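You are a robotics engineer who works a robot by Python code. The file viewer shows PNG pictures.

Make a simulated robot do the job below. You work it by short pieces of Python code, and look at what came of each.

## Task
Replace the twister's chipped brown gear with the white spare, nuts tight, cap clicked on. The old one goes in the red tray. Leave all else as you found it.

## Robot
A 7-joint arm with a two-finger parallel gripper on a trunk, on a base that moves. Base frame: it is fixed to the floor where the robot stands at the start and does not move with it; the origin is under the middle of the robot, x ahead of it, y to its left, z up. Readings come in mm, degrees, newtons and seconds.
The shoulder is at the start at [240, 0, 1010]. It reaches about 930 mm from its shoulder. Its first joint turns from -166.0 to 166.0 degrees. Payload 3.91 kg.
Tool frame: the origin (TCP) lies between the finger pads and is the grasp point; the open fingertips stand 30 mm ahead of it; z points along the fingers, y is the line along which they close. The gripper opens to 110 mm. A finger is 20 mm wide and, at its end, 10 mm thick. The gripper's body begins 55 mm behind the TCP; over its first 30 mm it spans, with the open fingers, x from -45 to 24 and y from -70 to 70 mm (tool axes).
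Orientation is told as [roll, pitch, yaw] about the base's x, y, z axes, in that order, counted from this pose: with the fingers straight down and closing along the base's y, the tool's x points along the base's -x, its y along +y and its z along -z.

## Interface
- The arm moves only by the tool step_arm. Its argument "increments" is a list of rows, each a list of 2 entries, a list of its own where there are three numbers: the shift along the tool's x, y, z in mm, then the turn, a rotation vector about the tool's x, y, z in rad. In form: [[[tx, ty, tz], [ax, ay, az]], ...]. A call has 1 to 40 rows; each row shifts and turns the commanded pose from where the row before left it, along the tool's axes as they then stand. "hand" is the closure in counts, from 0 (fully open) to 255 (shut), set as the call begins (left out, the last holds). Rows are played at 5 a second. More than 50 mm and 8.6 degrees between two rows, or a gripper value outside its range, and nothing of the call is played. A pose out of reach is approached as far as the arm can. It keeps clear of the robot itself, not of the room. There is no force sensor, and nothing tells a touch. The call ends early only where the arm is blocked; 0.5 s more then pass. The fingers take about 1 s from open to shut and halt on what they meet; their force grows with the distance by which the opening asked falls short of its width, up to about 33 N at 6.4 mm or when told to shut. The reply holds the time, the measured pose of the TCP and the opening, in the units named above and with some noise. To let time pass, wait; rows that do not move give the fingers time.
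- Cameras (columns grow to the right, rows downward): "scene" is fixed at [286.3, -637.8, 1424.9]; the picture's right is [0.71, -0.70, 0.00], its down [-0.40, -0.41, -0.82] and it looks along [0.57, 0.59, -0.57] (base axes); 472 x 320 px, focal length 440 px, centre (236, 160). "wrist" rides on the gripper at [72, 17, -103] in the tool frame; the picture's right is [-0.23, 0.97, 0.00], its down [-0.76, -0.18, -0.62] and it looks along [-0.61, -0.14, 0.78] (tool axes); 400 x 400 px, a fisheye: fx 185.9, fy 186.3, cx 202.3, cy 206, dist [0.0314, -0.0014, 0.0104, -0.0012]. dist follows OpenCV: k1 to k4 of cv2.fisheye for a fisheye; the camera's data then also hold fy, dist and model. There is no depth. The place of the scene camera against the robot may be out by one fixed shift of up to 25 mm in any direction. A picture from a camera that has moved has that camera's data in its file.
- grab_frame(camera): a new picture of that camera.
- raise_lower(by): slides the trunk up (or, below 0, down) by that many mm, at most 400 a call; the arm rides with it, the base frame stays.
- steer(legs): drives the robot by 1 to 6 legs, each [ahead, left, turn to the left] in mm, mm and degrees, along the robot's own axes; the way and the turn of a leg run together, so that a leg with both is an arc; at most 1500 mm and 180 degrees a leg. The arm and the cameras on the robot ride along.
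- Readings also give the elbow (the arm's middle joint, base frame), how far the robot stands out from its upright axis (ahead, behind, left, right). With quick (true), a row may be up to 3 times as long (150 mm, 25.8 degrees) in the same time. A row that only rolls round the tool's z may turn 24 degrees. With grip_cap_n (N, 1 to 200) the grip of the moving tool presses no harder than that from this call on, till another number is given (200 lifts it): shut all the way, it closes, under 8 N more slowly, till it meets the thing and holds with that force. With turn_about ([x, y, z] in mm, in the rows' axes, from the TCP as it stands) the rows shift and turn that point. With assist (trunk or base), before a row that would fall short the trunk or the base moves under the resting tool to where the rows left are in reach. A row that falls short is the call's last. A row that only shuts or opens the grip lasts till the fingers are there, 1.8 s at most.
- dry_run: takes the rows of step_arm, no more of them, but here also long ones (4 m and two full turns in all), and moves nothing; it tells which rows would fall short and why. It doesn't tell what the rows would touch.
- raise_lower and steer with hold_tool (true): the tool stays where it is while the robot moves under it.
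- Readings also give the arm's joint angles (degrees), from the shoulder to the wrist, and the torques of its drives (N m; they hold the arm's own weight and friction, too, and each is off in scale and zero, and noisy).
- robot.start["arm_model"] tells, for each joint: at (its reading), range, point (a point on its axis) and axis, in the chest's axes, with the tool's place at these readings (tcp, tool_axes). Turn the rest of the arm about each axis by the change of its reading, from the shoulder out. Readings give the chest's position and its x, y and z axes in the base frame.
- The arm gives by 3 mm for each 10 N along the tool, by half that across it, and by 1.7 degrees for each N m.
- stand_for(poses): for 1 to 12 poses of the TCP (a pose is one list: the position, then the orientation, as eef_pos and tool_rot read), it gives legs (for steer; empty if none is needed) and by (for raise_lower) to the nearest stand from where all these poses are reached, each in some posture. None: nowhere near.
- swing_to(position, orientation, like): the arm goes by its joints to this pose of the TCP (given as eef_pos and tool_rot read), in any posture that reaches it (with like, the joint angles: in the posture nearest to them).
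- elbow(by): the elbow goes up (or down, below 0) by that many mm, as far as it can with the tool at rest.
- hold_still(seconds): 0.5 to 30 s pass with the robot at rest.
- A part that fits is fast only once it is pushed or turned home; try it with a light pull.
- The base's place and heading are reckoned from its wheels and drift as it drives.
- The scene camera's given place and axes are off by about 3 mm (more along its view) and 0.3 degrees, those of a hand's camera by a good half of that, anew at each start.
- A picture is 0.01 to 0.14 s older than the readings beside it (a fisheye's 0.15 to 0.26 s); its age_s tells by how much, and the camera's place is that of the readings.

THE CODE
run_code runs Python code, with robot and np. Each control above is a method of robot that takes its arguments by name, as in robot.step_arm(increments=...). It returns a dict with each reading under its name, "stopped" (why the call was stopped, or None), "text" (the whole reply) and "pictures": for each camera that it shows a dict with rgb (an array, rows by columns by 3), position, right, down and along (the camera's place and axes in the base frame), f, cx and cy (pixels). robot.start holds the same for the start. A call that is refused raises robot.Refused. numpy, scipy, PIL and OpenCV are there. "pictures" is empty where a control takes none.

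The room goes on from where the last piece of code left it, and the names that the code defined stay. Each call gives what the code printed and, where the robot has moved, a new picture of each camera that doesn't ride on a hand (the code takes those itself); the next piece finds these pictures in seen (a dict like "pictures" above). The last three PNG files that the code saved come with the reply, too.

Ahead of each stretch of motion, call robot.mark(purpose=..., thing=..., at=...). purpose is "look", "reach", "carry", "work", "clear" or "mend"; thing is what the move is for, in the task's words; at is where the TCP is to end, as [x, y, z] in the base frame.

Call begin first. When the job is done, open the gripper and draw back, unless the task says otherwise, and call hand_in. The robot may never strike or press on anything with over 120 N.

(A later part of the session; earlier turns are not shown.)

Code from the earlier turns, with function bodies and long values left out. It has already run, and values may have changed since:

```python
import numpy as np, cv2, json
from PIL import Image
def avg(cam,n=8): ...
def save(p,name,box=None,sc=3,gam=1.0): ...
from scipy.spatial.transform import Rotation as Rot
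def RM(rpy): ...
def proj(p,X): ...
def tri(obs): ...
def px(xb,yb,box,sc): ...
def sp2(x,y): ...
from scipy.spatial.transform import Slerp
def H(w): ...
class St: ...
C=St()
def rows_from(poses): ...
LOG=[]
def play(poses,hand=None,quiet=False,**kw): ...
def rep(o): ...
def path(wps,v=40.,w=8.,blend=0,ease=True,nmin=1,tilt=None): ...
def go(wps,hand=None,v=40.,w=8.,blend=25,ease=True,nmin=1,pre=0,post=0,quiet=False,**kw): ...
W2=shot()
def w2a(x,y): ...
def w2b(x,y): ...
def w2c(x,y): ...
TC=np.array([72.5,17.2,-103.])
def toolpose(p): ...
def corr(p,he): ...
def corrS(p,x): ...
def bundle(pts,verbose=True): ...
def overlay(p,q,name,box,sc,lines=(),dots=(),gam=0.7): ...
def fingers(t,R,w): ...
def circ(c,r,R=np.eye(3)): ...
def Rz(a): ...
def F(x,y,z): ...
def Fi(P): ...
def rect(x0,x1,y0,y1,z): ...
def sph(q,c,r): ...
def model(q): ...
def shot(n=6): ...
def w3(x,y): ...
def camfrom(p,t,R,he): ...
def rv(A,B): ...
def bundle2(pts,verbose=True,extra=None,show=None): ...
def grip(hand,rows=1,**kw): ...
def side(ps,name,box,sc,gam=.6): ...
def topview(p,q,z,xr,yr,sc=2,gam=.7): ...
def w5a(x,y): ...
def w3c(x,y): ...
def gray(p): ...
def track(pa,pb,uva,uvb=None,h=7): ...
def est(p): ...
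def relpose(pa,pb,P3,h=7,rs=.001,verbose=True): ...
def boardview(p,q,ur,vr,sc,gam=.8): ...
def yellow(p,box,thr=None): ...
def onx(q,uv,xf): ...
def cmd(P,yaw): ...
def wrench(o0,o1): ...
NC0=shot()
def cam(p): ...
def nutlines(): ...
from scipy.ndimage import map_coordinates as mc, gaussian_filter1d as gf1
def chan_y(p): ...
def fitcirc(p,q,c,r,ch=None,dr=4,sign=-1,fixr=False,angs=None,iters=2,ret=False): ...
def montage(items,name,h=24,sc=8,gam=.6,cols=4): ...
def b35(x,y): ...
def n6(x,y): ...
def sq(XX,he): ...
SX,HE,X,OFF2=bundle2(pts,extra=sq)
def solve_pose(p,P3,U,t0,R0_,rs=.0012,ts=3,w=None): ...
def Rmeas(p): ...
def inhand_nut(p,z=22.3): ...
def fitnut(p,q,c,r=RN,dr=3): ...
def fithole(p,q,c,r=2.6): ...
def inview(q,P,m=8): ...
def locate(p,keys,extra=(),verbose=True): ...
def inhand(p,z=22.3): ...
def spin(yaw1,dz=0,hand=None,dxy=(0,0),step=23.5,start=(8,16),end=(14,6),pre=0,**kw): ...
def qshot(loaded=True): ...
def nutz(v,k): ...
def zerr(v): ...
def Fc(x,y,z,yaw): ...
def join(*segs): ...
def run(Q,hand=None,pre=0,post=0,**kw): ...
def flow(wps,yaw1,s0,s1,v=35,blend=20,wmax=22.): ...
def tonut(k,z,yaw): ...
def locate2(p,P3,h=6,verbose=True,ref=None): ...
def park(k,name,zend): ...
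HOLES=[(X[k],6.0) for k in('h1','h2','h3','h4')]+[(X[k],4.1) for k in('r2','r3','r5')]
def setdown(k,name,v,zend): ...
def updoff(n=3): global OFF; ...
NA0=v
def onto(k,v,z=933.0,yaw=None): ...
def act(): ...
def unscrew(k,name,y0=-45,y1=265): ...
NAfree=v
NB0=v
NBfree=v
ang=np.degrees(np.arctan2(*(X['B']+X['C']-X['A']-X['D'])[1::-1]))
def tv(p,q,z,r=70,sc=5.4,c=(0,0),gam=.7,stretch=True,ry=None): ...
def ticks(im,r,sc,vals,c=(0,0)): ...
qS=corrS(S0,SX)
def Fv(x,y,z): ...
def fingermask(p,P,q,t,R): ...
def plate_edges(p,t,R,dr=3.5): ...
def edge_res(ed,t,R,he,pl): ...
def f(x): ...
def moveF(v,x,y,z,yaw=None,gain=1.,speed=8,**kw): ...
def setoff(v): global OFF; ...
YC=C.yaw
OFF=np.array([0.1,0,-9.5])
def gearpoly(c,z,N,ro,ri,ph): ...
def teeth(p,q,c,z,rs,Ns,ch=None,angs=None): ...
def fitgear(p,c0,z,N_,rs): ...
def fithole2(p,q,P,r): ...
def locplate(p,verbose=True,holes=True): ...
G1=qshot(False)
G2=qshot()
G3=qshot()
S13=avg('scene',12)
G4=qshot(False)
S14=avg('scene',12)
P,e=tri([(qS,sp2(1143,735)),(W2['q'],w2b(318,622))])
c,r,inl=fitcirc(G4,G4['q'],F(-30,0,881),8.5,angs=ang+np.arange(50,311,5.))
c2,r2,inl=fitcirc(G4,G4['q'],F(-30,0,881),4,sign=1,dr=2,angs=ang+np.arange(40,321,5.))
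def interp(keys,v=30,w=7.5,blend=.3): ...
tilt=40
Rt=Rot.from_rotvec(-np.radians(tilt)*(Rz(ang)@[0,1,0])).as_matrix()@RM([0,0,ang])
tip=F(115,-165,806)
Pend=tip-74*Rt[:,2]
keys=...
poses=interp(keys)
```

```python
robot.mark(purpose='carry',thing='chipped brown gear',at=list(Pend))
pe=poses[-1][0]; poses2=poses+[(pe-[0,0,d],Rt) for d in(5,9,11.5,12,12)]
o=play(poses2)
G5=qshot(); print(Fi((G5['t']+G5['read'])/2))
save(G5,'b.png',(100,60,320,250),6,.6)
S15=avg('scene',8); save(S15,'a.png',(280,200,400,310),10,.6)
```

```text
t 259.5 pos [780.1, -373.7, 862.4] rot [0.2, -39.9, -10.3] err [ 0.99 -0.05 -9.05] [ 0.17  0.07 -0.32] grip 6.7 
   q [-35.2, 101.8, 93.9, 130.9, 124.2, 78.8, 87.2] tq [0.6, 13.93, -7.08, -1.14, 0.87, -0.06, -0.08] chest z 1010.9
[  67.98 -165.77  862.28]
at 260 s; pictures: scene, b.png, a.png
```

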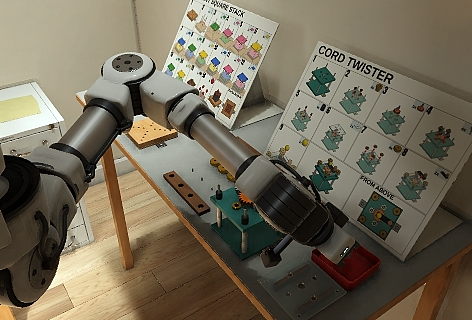

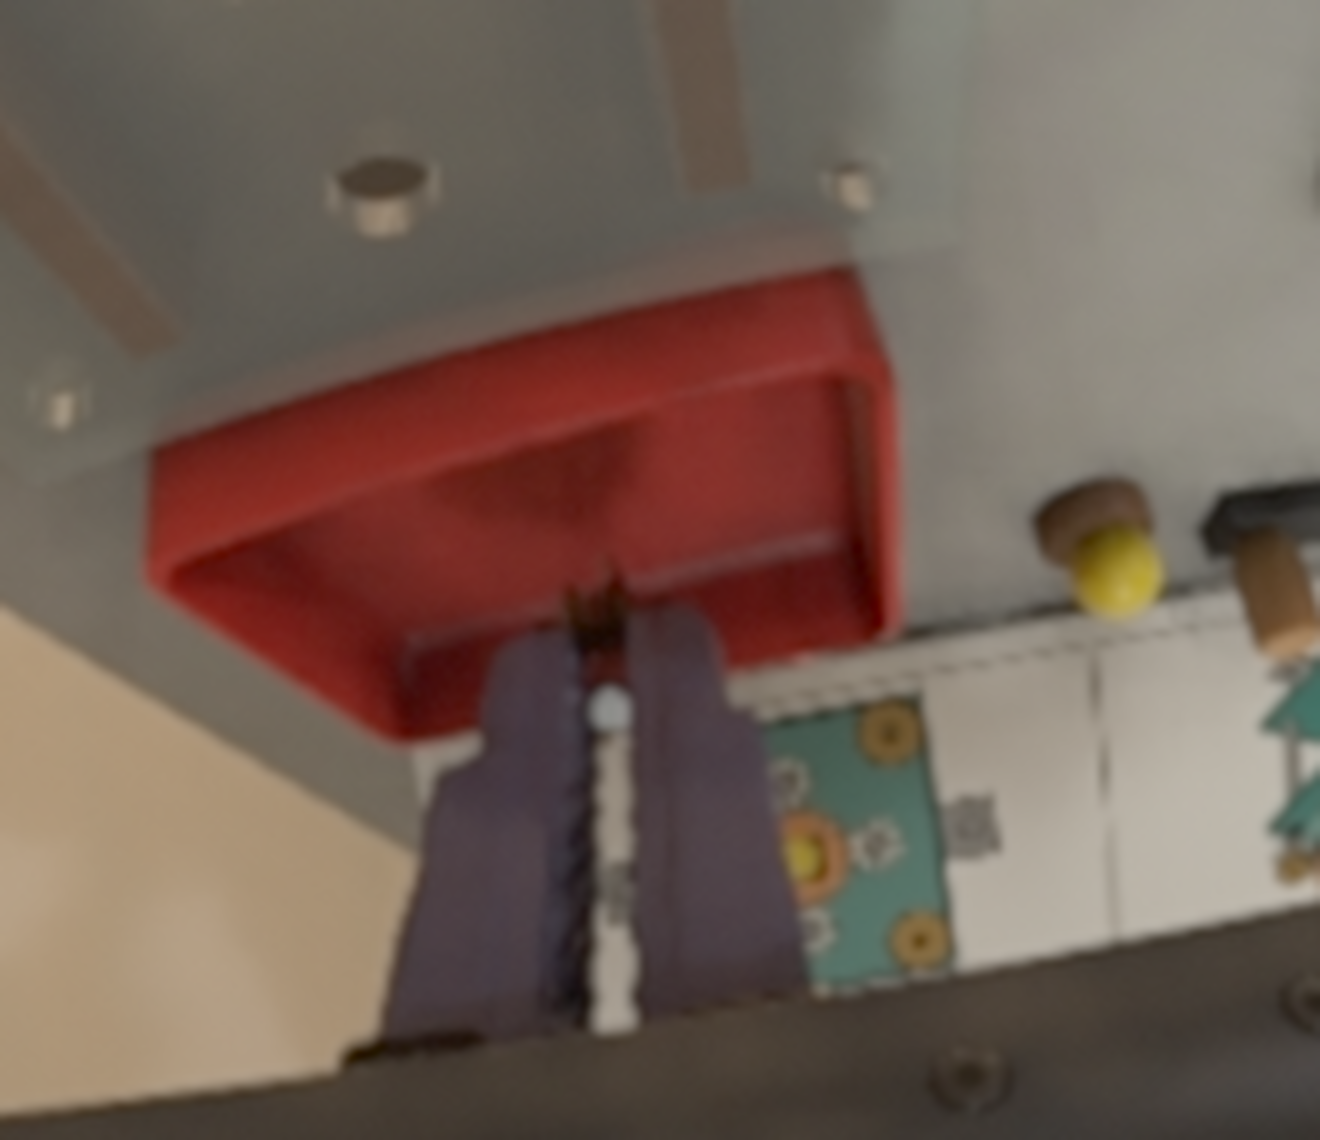

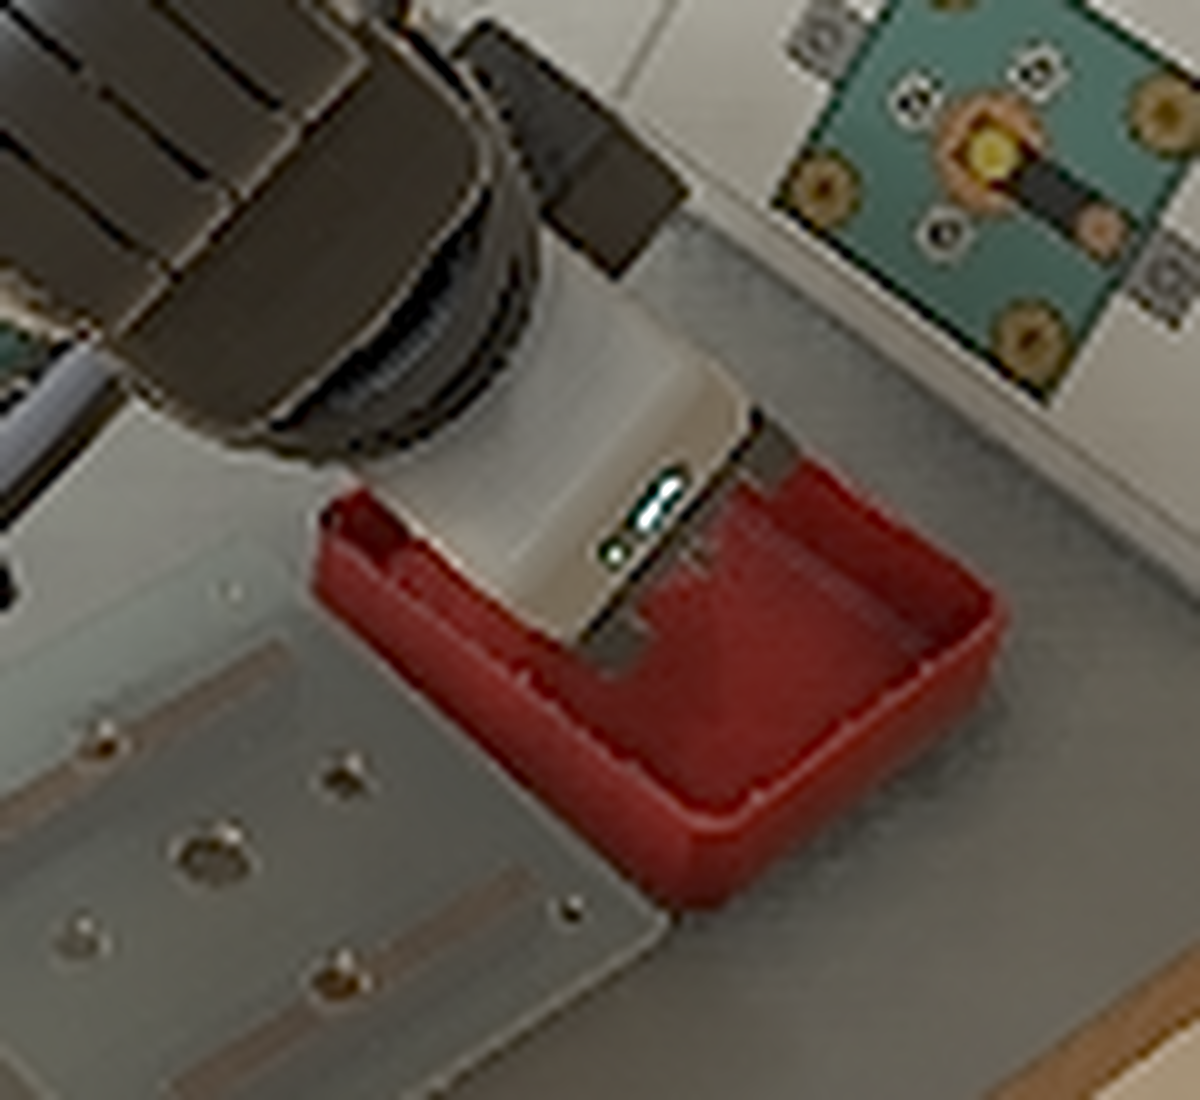

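```python
robot.mark(purpose='clear',thing='chipped brown gear',at=list(Pend))
o=grip(H(26),rows=3)
G6=qshot(False); save(G6,'b.png',(100,90,280,220),7,.55)
locplate(NBfree); locplate(NB0); locplate(NA0); locplate(NAfree)
X['r4']=(X['r3']+X['r5'])/2; sp_=Fi(X['r4']); print(sp_,Fi(X['r3']),Fi(X['r5']),Fi(X['r2']))
ims=[]
for p in(NBfree,NB0,NA0,NC0):
    b=fitgear(p,sp_[:2],849,10,[9,10,11]); print(b)
    im=tv(p,p['q'],849,r=22,sc=8.5,c=sp_[:2],stretch=False); cv2.circle(im,(187,187),102,(255,0,0),1); ims.append(im)
Image.fromarray(np.concatenate(ims,1)).save('a.png')
```

```text
t 260.7 pos [780.1, -373.7, 862.3] rot [0.2, -39.9, -10.3] err [ 0.99 -0.05 -9.15] [ 0.17  0.07 -0.32] grip 25.7 
   q [-35.2, 101.8, 93.9, 130.9, 124.2, 78.8, 87.2] tq [0.24, 14.03, -7.01, -1.0, 0.78, -0.03, -0.07] chest z 1010.9
plate: tcp in F [ 42.73  42.81 939.15] rpy [  0.06   0.06 -89.9 ] -cmd [ 0.29  0.6  -9.11] -read [ 0.06 -0.27  1.05] {'x0': (31, 0.01)} holes [-0.07 -0.12  0.13  0.   -0.04  0.28]
plate: tcp in F [ 41.24  41.33 947.36] rpy [  0.07  -0.01 -35.08] -cmd [-0.38 -0.24 -7.63] -read [-0.97  0.33 -0.74] {'x0': (49, 0.1), 'y0': (25, 0.2)} holes [-0.03 -0.13 -0.25 -0.03]
plate: tcp in F [-43.3   41.83 950.41] rpy [  0.    -0.12 -35.19] -cmd [-0.97 -1.22 -0.56] -read [ 0.81 -0.49  1.47] {} holes [ 0.07 -0.    0.04 -0.   -0.1   0.04]
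plate: tcp in F [-41.69  42.45 938.21] rpy [ -0.03  -0.21 -90.08] -cmd [-0.26 -0.3  -6.7 ] -read [-0.04  0.47 -0.18] {'x0': (22, 0.1), 'x1': (27, 0.1)} holes [-0.15 -0.56  0.02 -0.05  0.11  0.29]
[137.14 110.86 840.16] [137.22 153.85 840.03] [137.06  67.87 840.29] [137.23 196.71 840.03]
((22.21, -17.8), np.float64(0.0), np.float64(1.0))
((12.2, 17.4), np.float64(-1.25), np.float64(0.25))
((4.87, 16.7), np.float64(-0.5), np.float64(-0.25))
((11.41, 17.7), np.float64(-1.0), np.float64(-0.75))
at 261 s; pictures: scene, b.png, a.png
```

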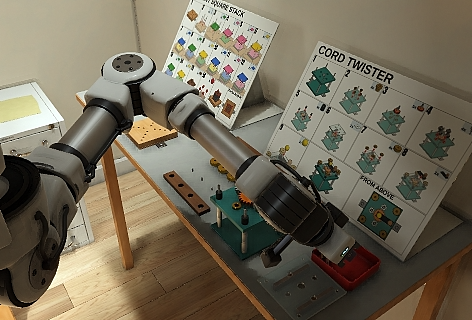

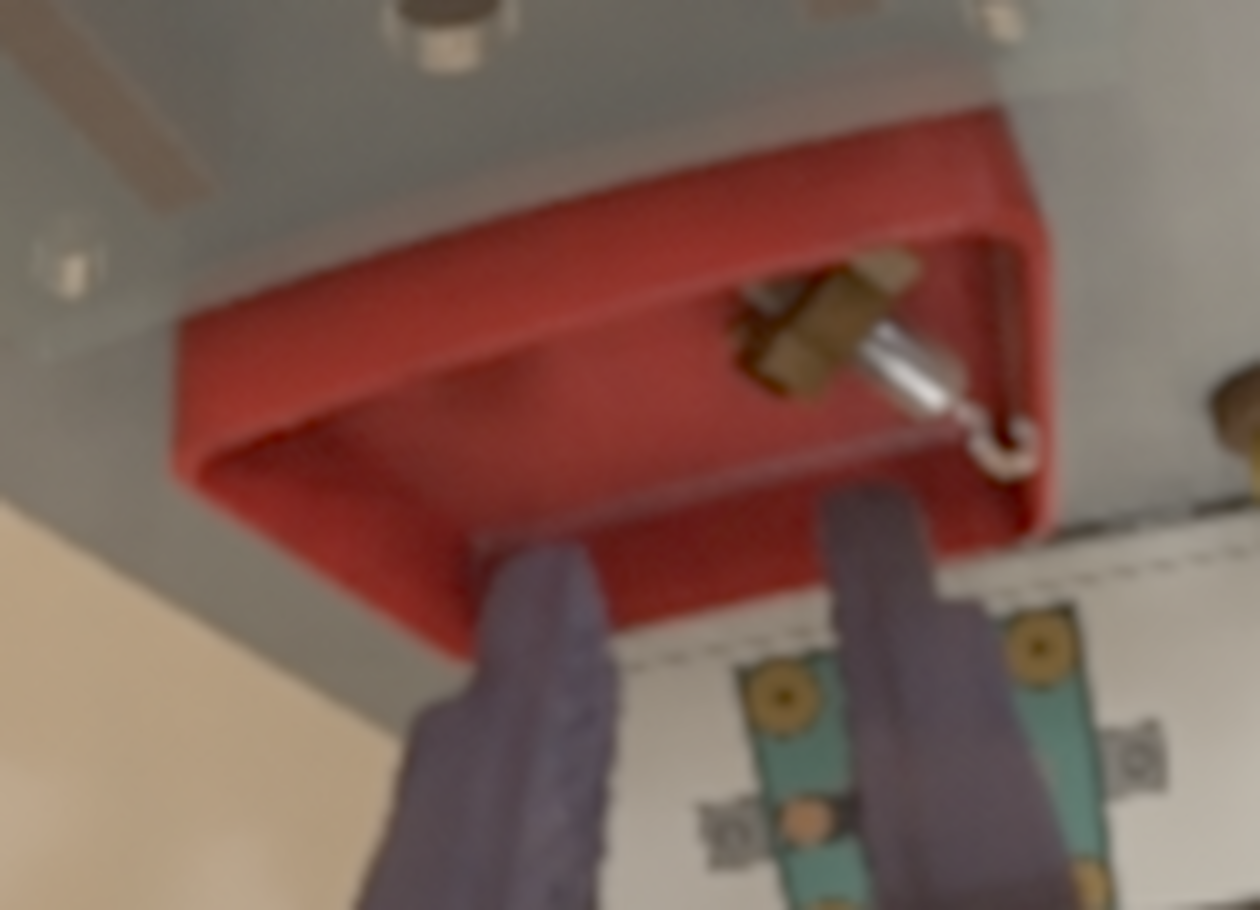

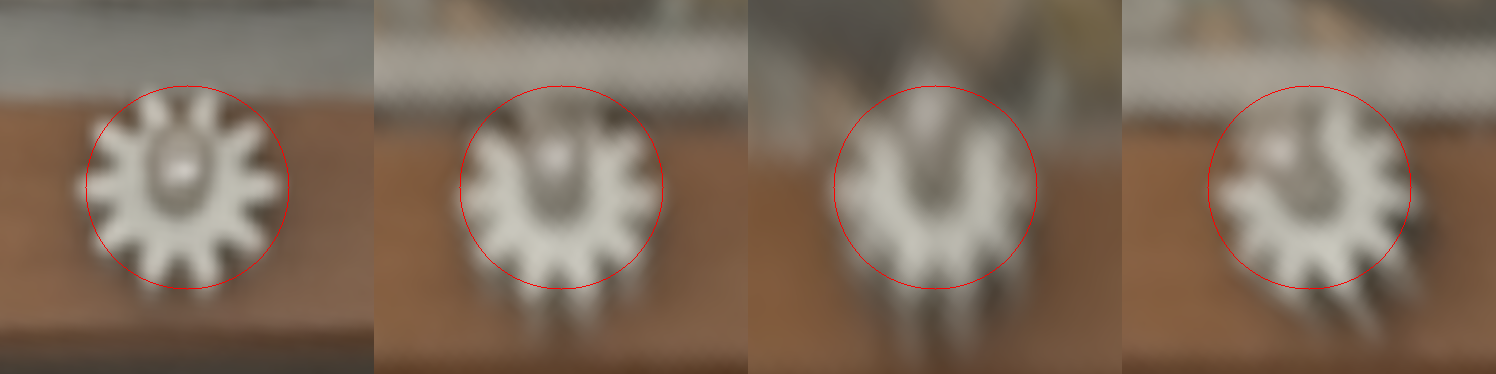

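```python
OFF=np.array([0.3,0.2,-9.0]); RV_=RM([0,0,YC])
robot.mark(purpose='reach',thing='white spare gear',at=list(F(137,111.3,880)))
Rh=Rot.from_rotvec(-np.radians(24)*(Rz(ang)@[0,1,0])).as_matrix()@RV_
keys=[(F(70,-160,950)-OFF,Rh),(F(125,40,965)-OFF,RV_),(F(137,111.3,945)-OFF,RV_),(F(137,111.3,893)-OFF,RV_)]
poses=interp(keys); print(np.array([Fi(p+OFF+30*R[:,2]) for p,R in poses])); print(robot.dry_run(increments=rows_from(poses))['text'])
o=play(poses+[poses[-1]]*2,hand=H(22)); C.yaw=YC
SP0=qshot(False); locate2(SP0,HOLES)
q=SP0['q']; print(Fi(SP0['bt']))
overlay(SP0,q,'a.png',(160,125,250,215),12,[circ(F(137,111.3,858),4),(gearpoly((137,111.3),848.5,10,12,7.5,18),1)])
print(fitgear(SP0,(137,111.3),848.5,10,[9,10,11]))
S16=avg('scene',8); save(S16,'b.png',(280,200,400,310),8,.6)
```

```text
[[  86.44 -164.39  852.79]
 [  84.91 -162.69  879.59]
 [  83.59 -159.49  906.35]
 [  87.06 -138.52  921.31]
 [  92.73 -111.46  924.84]
 [  98.57  -84.17  926.67]
 [ 104.41  -56.86  928.35]
 [ 110.23  -29.54  930.09]
 [ 116.02   -2.21  931.81]
 [ 121.74   25.21  932.94]
 [ 127.09   52.76  930.91]
 [ 131.71   79.85  923.82]
 [ 136.11  105.98  914.04]
 [ 137.    111.3   887.14]
 [ 137.    111.3   870.1 ]
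 [ 137.    111.3   863.  ]]
every row is in reach
t 264.4 pos [893.9, -113.9, 892.2] rot [0.1, -0.1, -10.2] err [-0.65 -0.88 -9.8 ] [ 0.08 -0.12 -0.4 ] grip 21.6 
   q [-50.2, 97.6, 85.3, 88.0, 82.7, 94.9, 151.6] tq [0.26, 19.19, -7.51, -0.42, 0.16, -0.18, -0.11] chest z 1010.5
located [ 894.06 -114.15  891.19] [  0.06  -0.06 -10.02] -cmd [ -0.49  -1.13 -10.81] -read [-0.05 -0.44 -0.93] 3 res [-0.07  0.04  0.08  0.04 -0.03 -0.1 ]
[136.45 109.86 891.19]
((5.43, 17.8), np.float64(-1.25), np.float64(0.25))
at 264 s; pictures: scene, a.png, b.png
```

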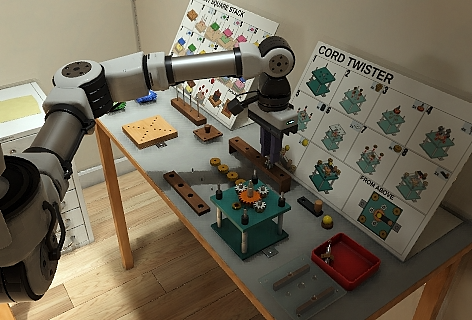

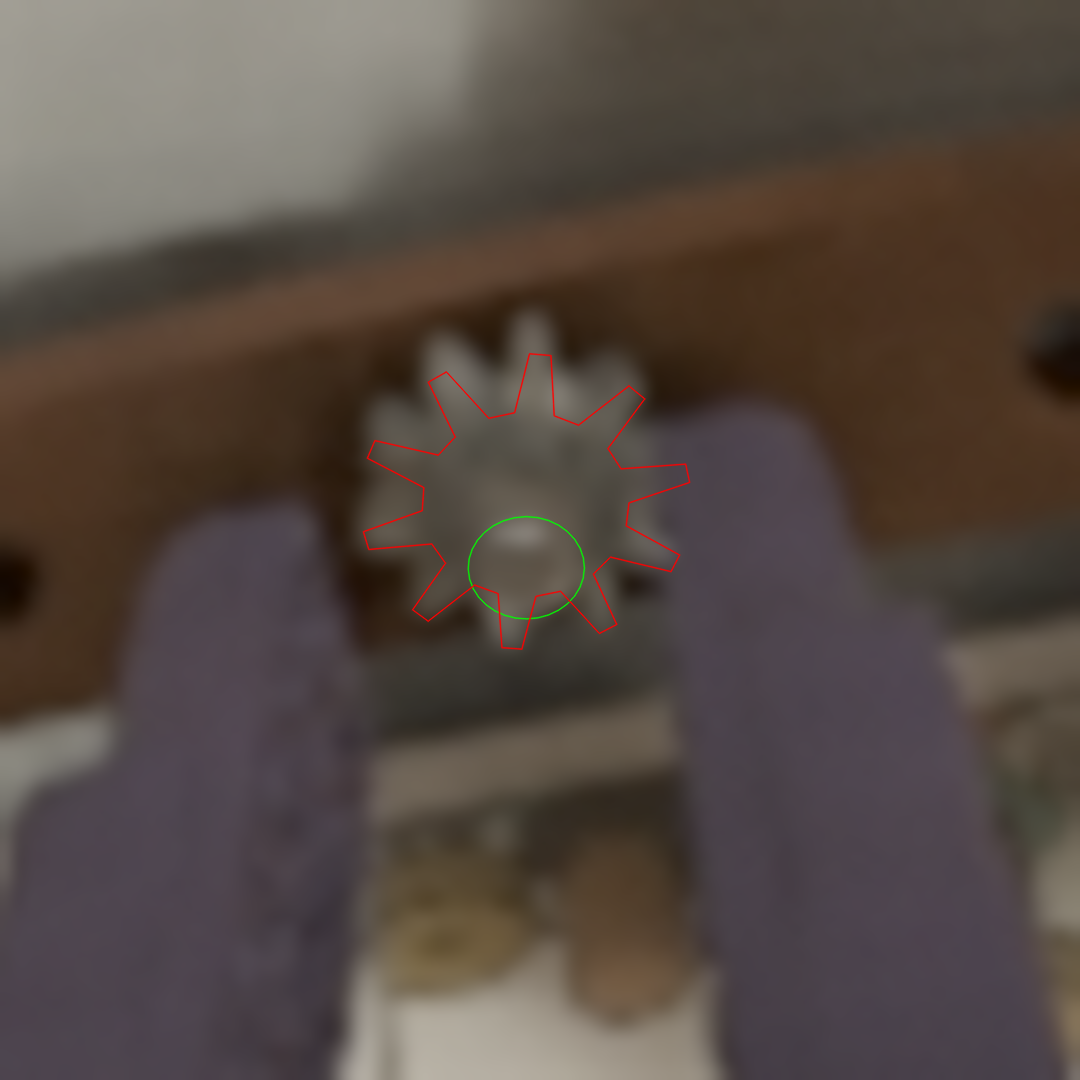

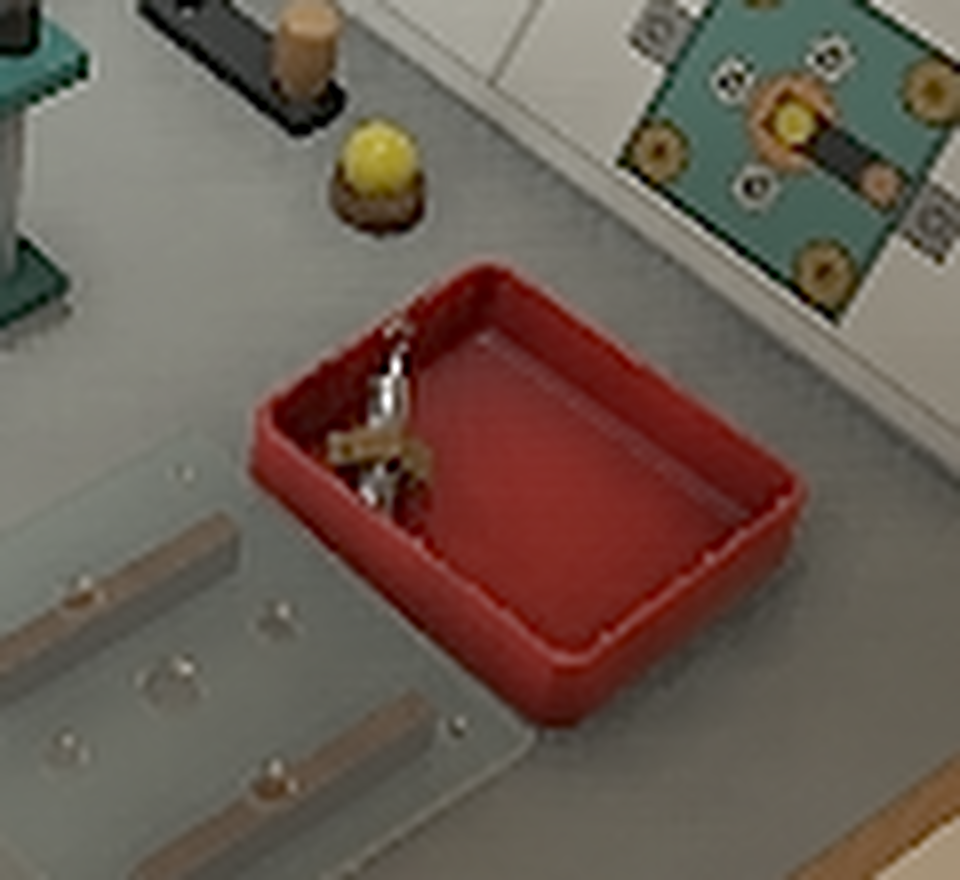

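```python
o=moveF(SP0,136.9,110.9,880.3,ang,speed=7)
SP1=qshot(False); locate2(SP1,HOLES); print(Fi(SP1['bt']))
side([G1,SP1],'a.png',(175,145,230,205),13,.55)
```

```text
t 265.7 pos [896.1, -111.4, 881.6] rot [0.1, -0.1, -9.5] err [ 0.93  0.67 -9.51] [ 0.08 -0.12  0.14] grip 21.6 
   q [-50.2, 96.9, 86.1, 87.9, 83.4, 94.2, 151.3] tq [-0.01, 19.62, -7.78, -0.66, 0.08, -0.12, -0.07] chest z 1010.5
located [ 895.76 -112.16  881.11] [ 0.08 -0.05 -9.6 ] -cmd [  0.59  -0.09 -10.01] -read [-0.33 -0.3  -0.27] 3 res [-0.   -0.06 -0.01  0.03  0.01  0.02]
[137.79 112.1  881.11]
at 266 s; pictures: scene, a.png
```

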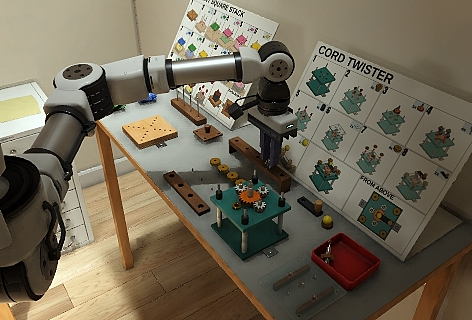

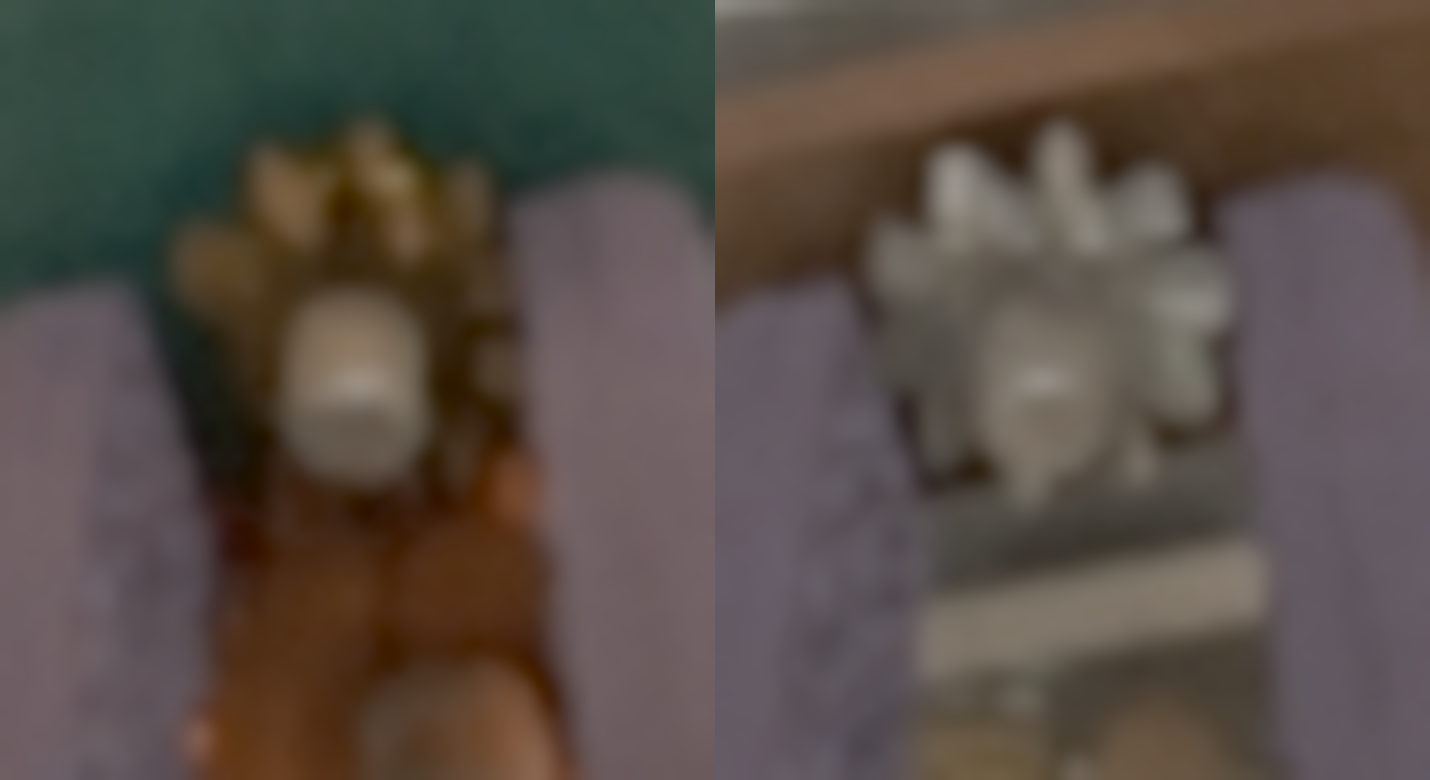

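```python
o=moveF(SP1,137.0,111.0,880.6,None,ease=False,post=0)
robot.mark(purpose='carry',thing='white spare gear',at=list(F(-30,0,922.6)))
o=grip(255,rows=2)
SP2=qshot(); locate2(SP2,HOLES); print(Fi(SP2['bt']))
o=run(join(([(C.p[0],C.p[1],C.p[2]+40,C.yaw)],5,0,True)),post=2)
SP3=qshot(False); locate2(SP3,HOLES); print(Fi(SP3['bt']))
side([G4,SP2,SP3],'a.png',(180,140,225,195),11,.55)
S17=avg('scene',8); save(S17,'b.png',(250,130,300,190),16,.6)
```

```text
t 266.3 pos [893.8, -113.3, 880.8] rot [0.1, -0.1, -9.5] err [-0.4  -0.28 -9.81] [ 0.08 -0.12  0.14] grip 21.6 
   q [-50.3, 96.9, 86.0, 88.2, 83.4, 94.1, 151.1] tq [0.17, 19.6, -7.99, -0.15, 0.06, -0.07, -0.08] chest z 1010.5
t 267.3 pos [893.8, -113.3, 880.8] rot [0.1, -0.1, -9.5] err [-0.4  -0.28 -9.81] [ 0.08 -0.12  0.14] grip 6.4 
   q [-50.3, 96.9, 86.0, 88.2, 83.4, 94.1, 151.1] tq [0.15, 19.62, -8.06, -0.62, 0.07, -0.06, -0.05] chest z 1010.5
located [ 894.51 -113.25  880.93] [ 0.07 -0.08 -9.56] -cmd [ 0.31 -0.22 -9.68] -read [ 0.24  0.06 -0.28] 3 res [-0.05  0.    0.06 -0.04 -0.    0.04]
[136.74 110.83 880.93]
t 269.8 pos [895.4, -112.8, 921.2] rot [0.1, -0.1, -9.5] err [ 1.2   0.22 -9.41] [ 0.08 -0.12  0.14] grip 6.4 
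   q [-49.8, 99.8, 83.4, 86.4, 80.7, 97.1, 151.7] tq [0.13, 19.8, -7.91, -1.1, 0.09, -0.03, -0.08] chest z 1010.5
located [ 894.99 -113.36  920.8 ] [ 0.05 -0.06 -9.59] -cmd [ 0.79 -0.34 -9.81] -read [0.28 0.29 0.2 ] 3 res [-0.   -0.02  0.03  0.17 -0.03 -0.13]
[137.23 110.79 920.8 ]
at 270 s; pictures: scene, a.png, b.png
```

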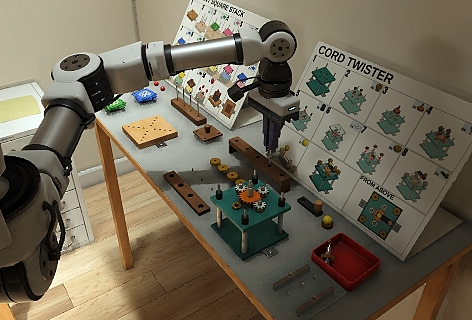

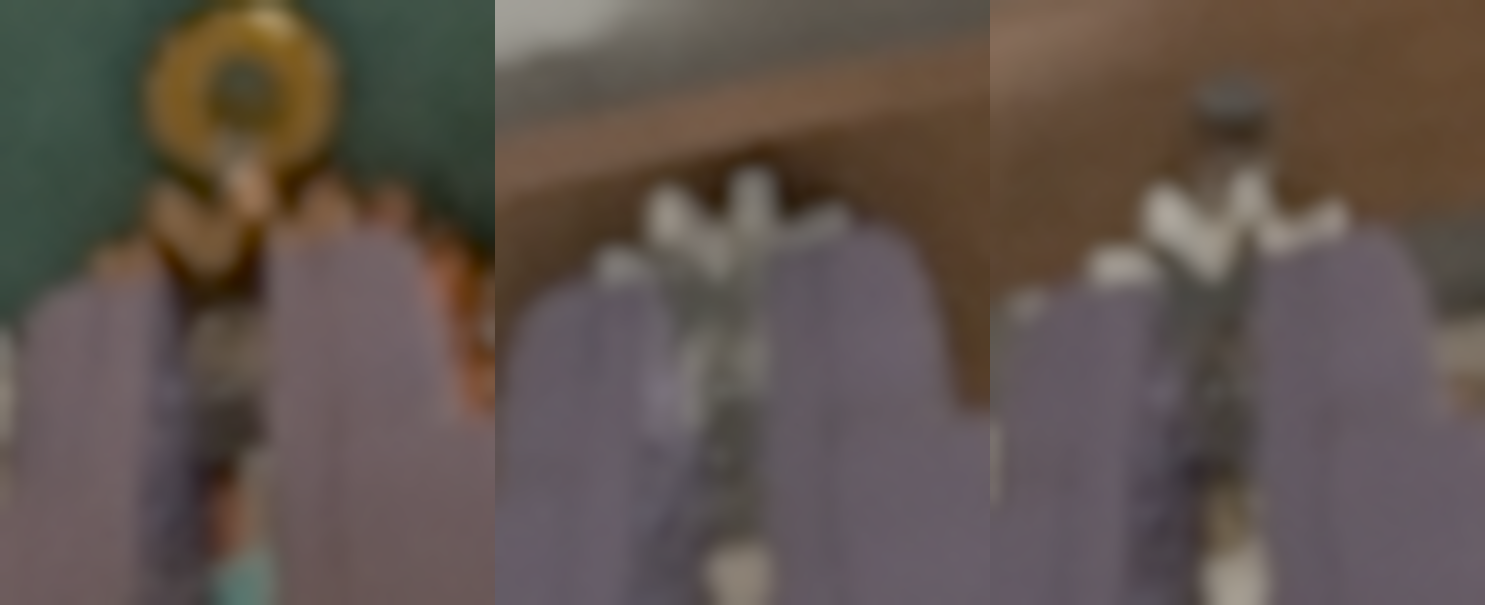

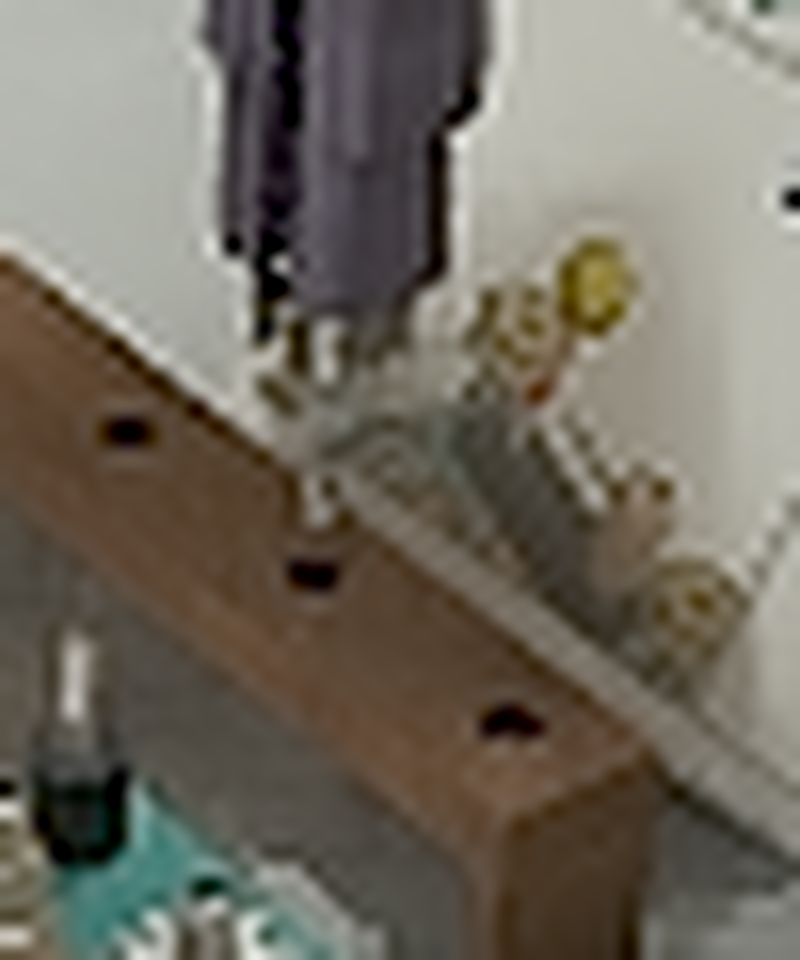

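```python
OFF=np.array([0.1,0.1,-9.3])
o=go([Fc(137,111,1008,YC),Fc(-29.6,0,1008,YC),Fc(-29.6,0,963,YC)],v=30,blend=25,post=3)
I0=qshot(False); locplate(I0)
def toolgear(p,x,y,ztop,ph,th=8.6):
    t,R=p['bt'],p['bR']; out=[]
    for z,col in((ztop,1),(ztop+th,2)):
        P=[]
        for i in range(10):
            a=ph+36*i
            for da,r in[(-12,7.5),(-9,10),(-3,12),(3,12),(9,10),(12,7.5)]: P.append(t+R@np.array([x-r*np.cos(np.radians(a+da)),y+r*np.sin(np.radians(a+da)),z]))
        out.append((P+[P[0]],col))
    return out
a=overlay(G4,G4['q'],None,(180,135,225,185),16,toolgear(G4,.6,0,31.6,18),gam=.55); b=overlay(I0,I0['q'],None,(180,135,225,185),16,toolgear(I0,0,0,32.4,18),gam=.55)
Image.fromarray(np.concatenate([a,b],1)).save('a.png'); side([G4,I0],'b.png',(180,135,225,185),16,.55)
S18=avg('scene',12); side([S14,S18],'c.png',(222,175,257,215),20,.55)
```

```text
t 273.1 pos [712.7, -195.2, 963.2] rot [-0.1, 0.0, -9.9] err [ 1.15 -1.14 -9.1 ] [-0.1   0.02 -0.1 ] grip 6.4 
   q [-60.6, 104.0, 71.6, 122.4, 68.1, 97.2, 124.3] tq [0.06, 13.62, -6.88, -2.58, 0.07, -0.03, -0.05] chest z 1010.5
plate: tcp in F [-29.69  -1.01 963.26] rpy [-0.18 -0.04 -0.08] -cmd [-0.16 -0.88 -9.04] -read [-1.15 -0.17  0.14] {'x1': (5, 0.29), 'y0': (18, 0.19), 'y1': (49, 0.1)} holes [ 0.07  0.1  -0.14  0.09 -0.17  0.07 -0.41  0.03]
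at 273 s; pictures: scene, a.png, b.png, c.png
```

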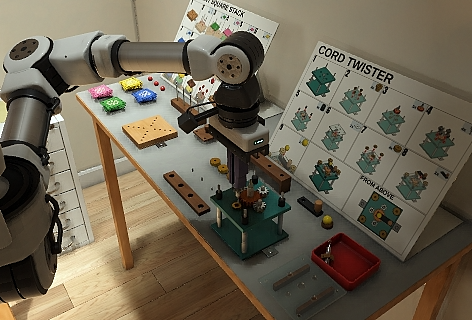

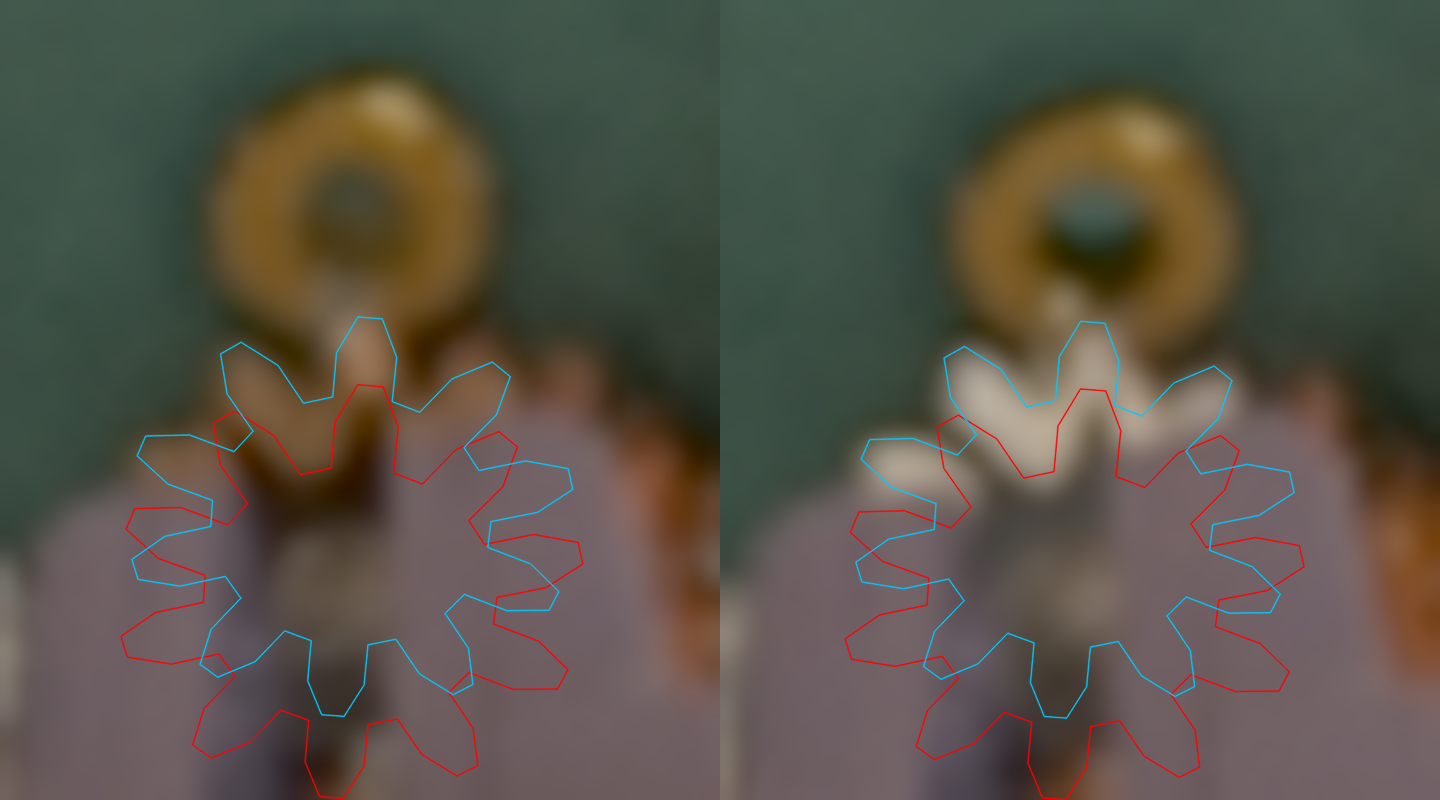

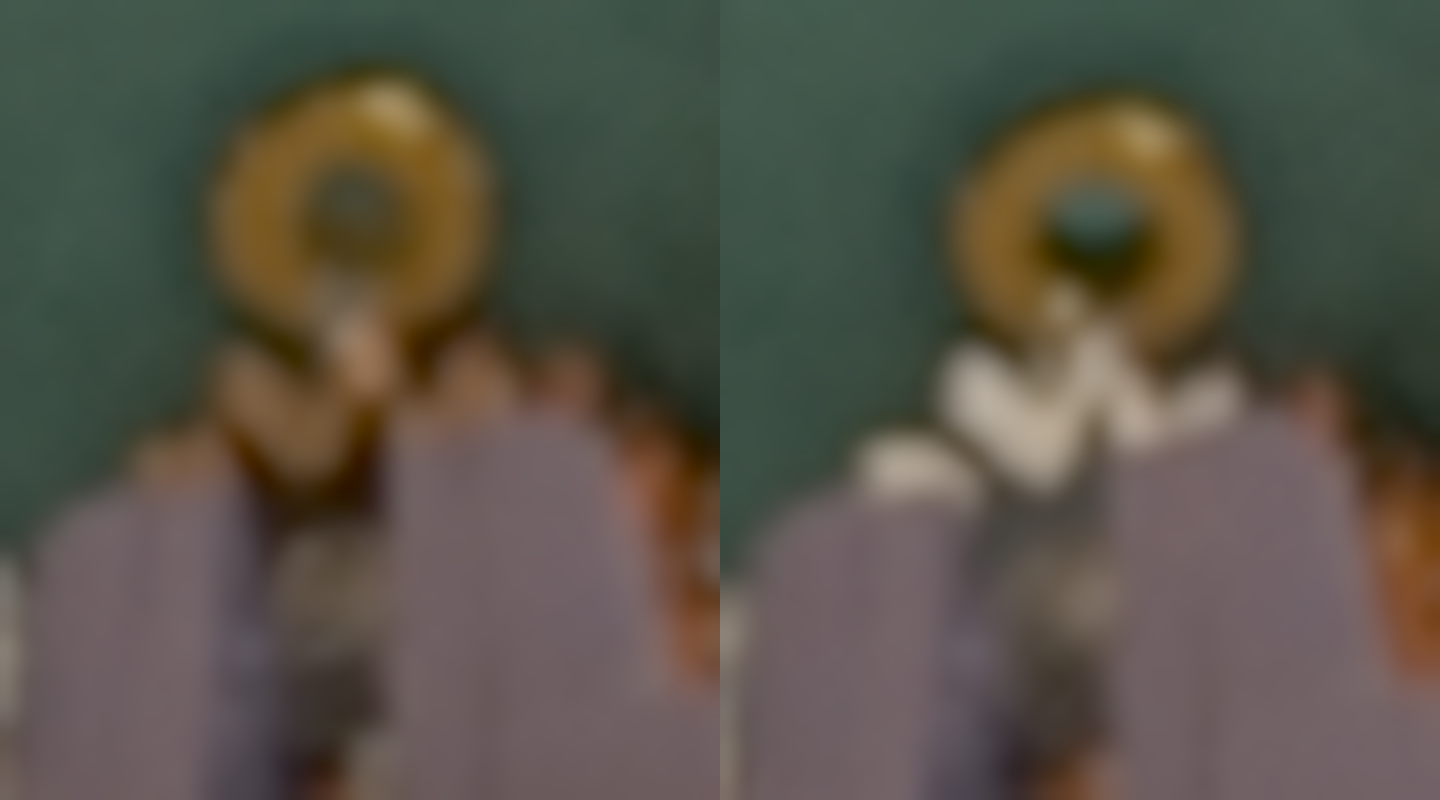

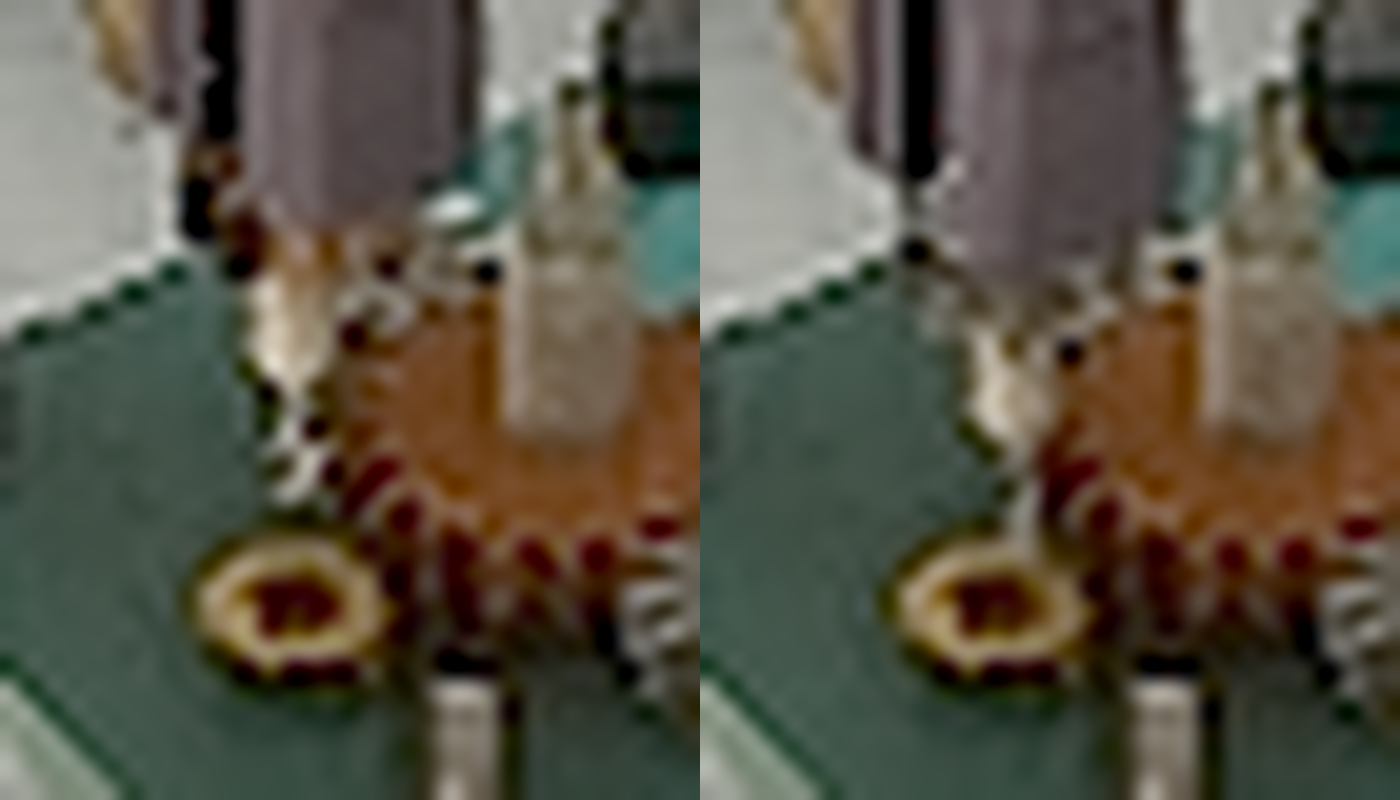

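```python
o=moveF(I0,-30.2,0.35,957.5,ang,speed=4)
I1=qshot(False); locplate(I1)
S19=avg('scene',12); side([S18,S19],'c.png',(222,180,257,215),20,.55); side([I0,I1],'b.png',(180,135,225,185),16,.55)
```

```text
t 274.4 pos [712.4, -192.6, 957.9] rot [-0.1, 0.0, -9.9] err [ 1.12  0.04 -8.64] [-0.1   0.02 -0.18] grip 6.4 
   q [-61.1, 103.5, 72.1, 122.9, 68.8, 97.0, 124.6] tq [0.02, 14.42, -6.94, -2.62, 0.05, -0.08, -0.06] chest z 1010.5
plate: tcp in F [-29.89   2.31 957.9 ] rpy [-0.24 -0.02 -0.06] -cmd [ 0.48  1.   -8.64] -read [-0.45  0.47  0.19] {'x1': (3, 1.5), 'y0': (21, 0.11), 'y1': (49, 0.11)} holes [-0.07  0.15  0.04  0.07 -0.07  0.02 -0.32 -0.03]
at 274 s; pictures: scene, c.png, b.png
```

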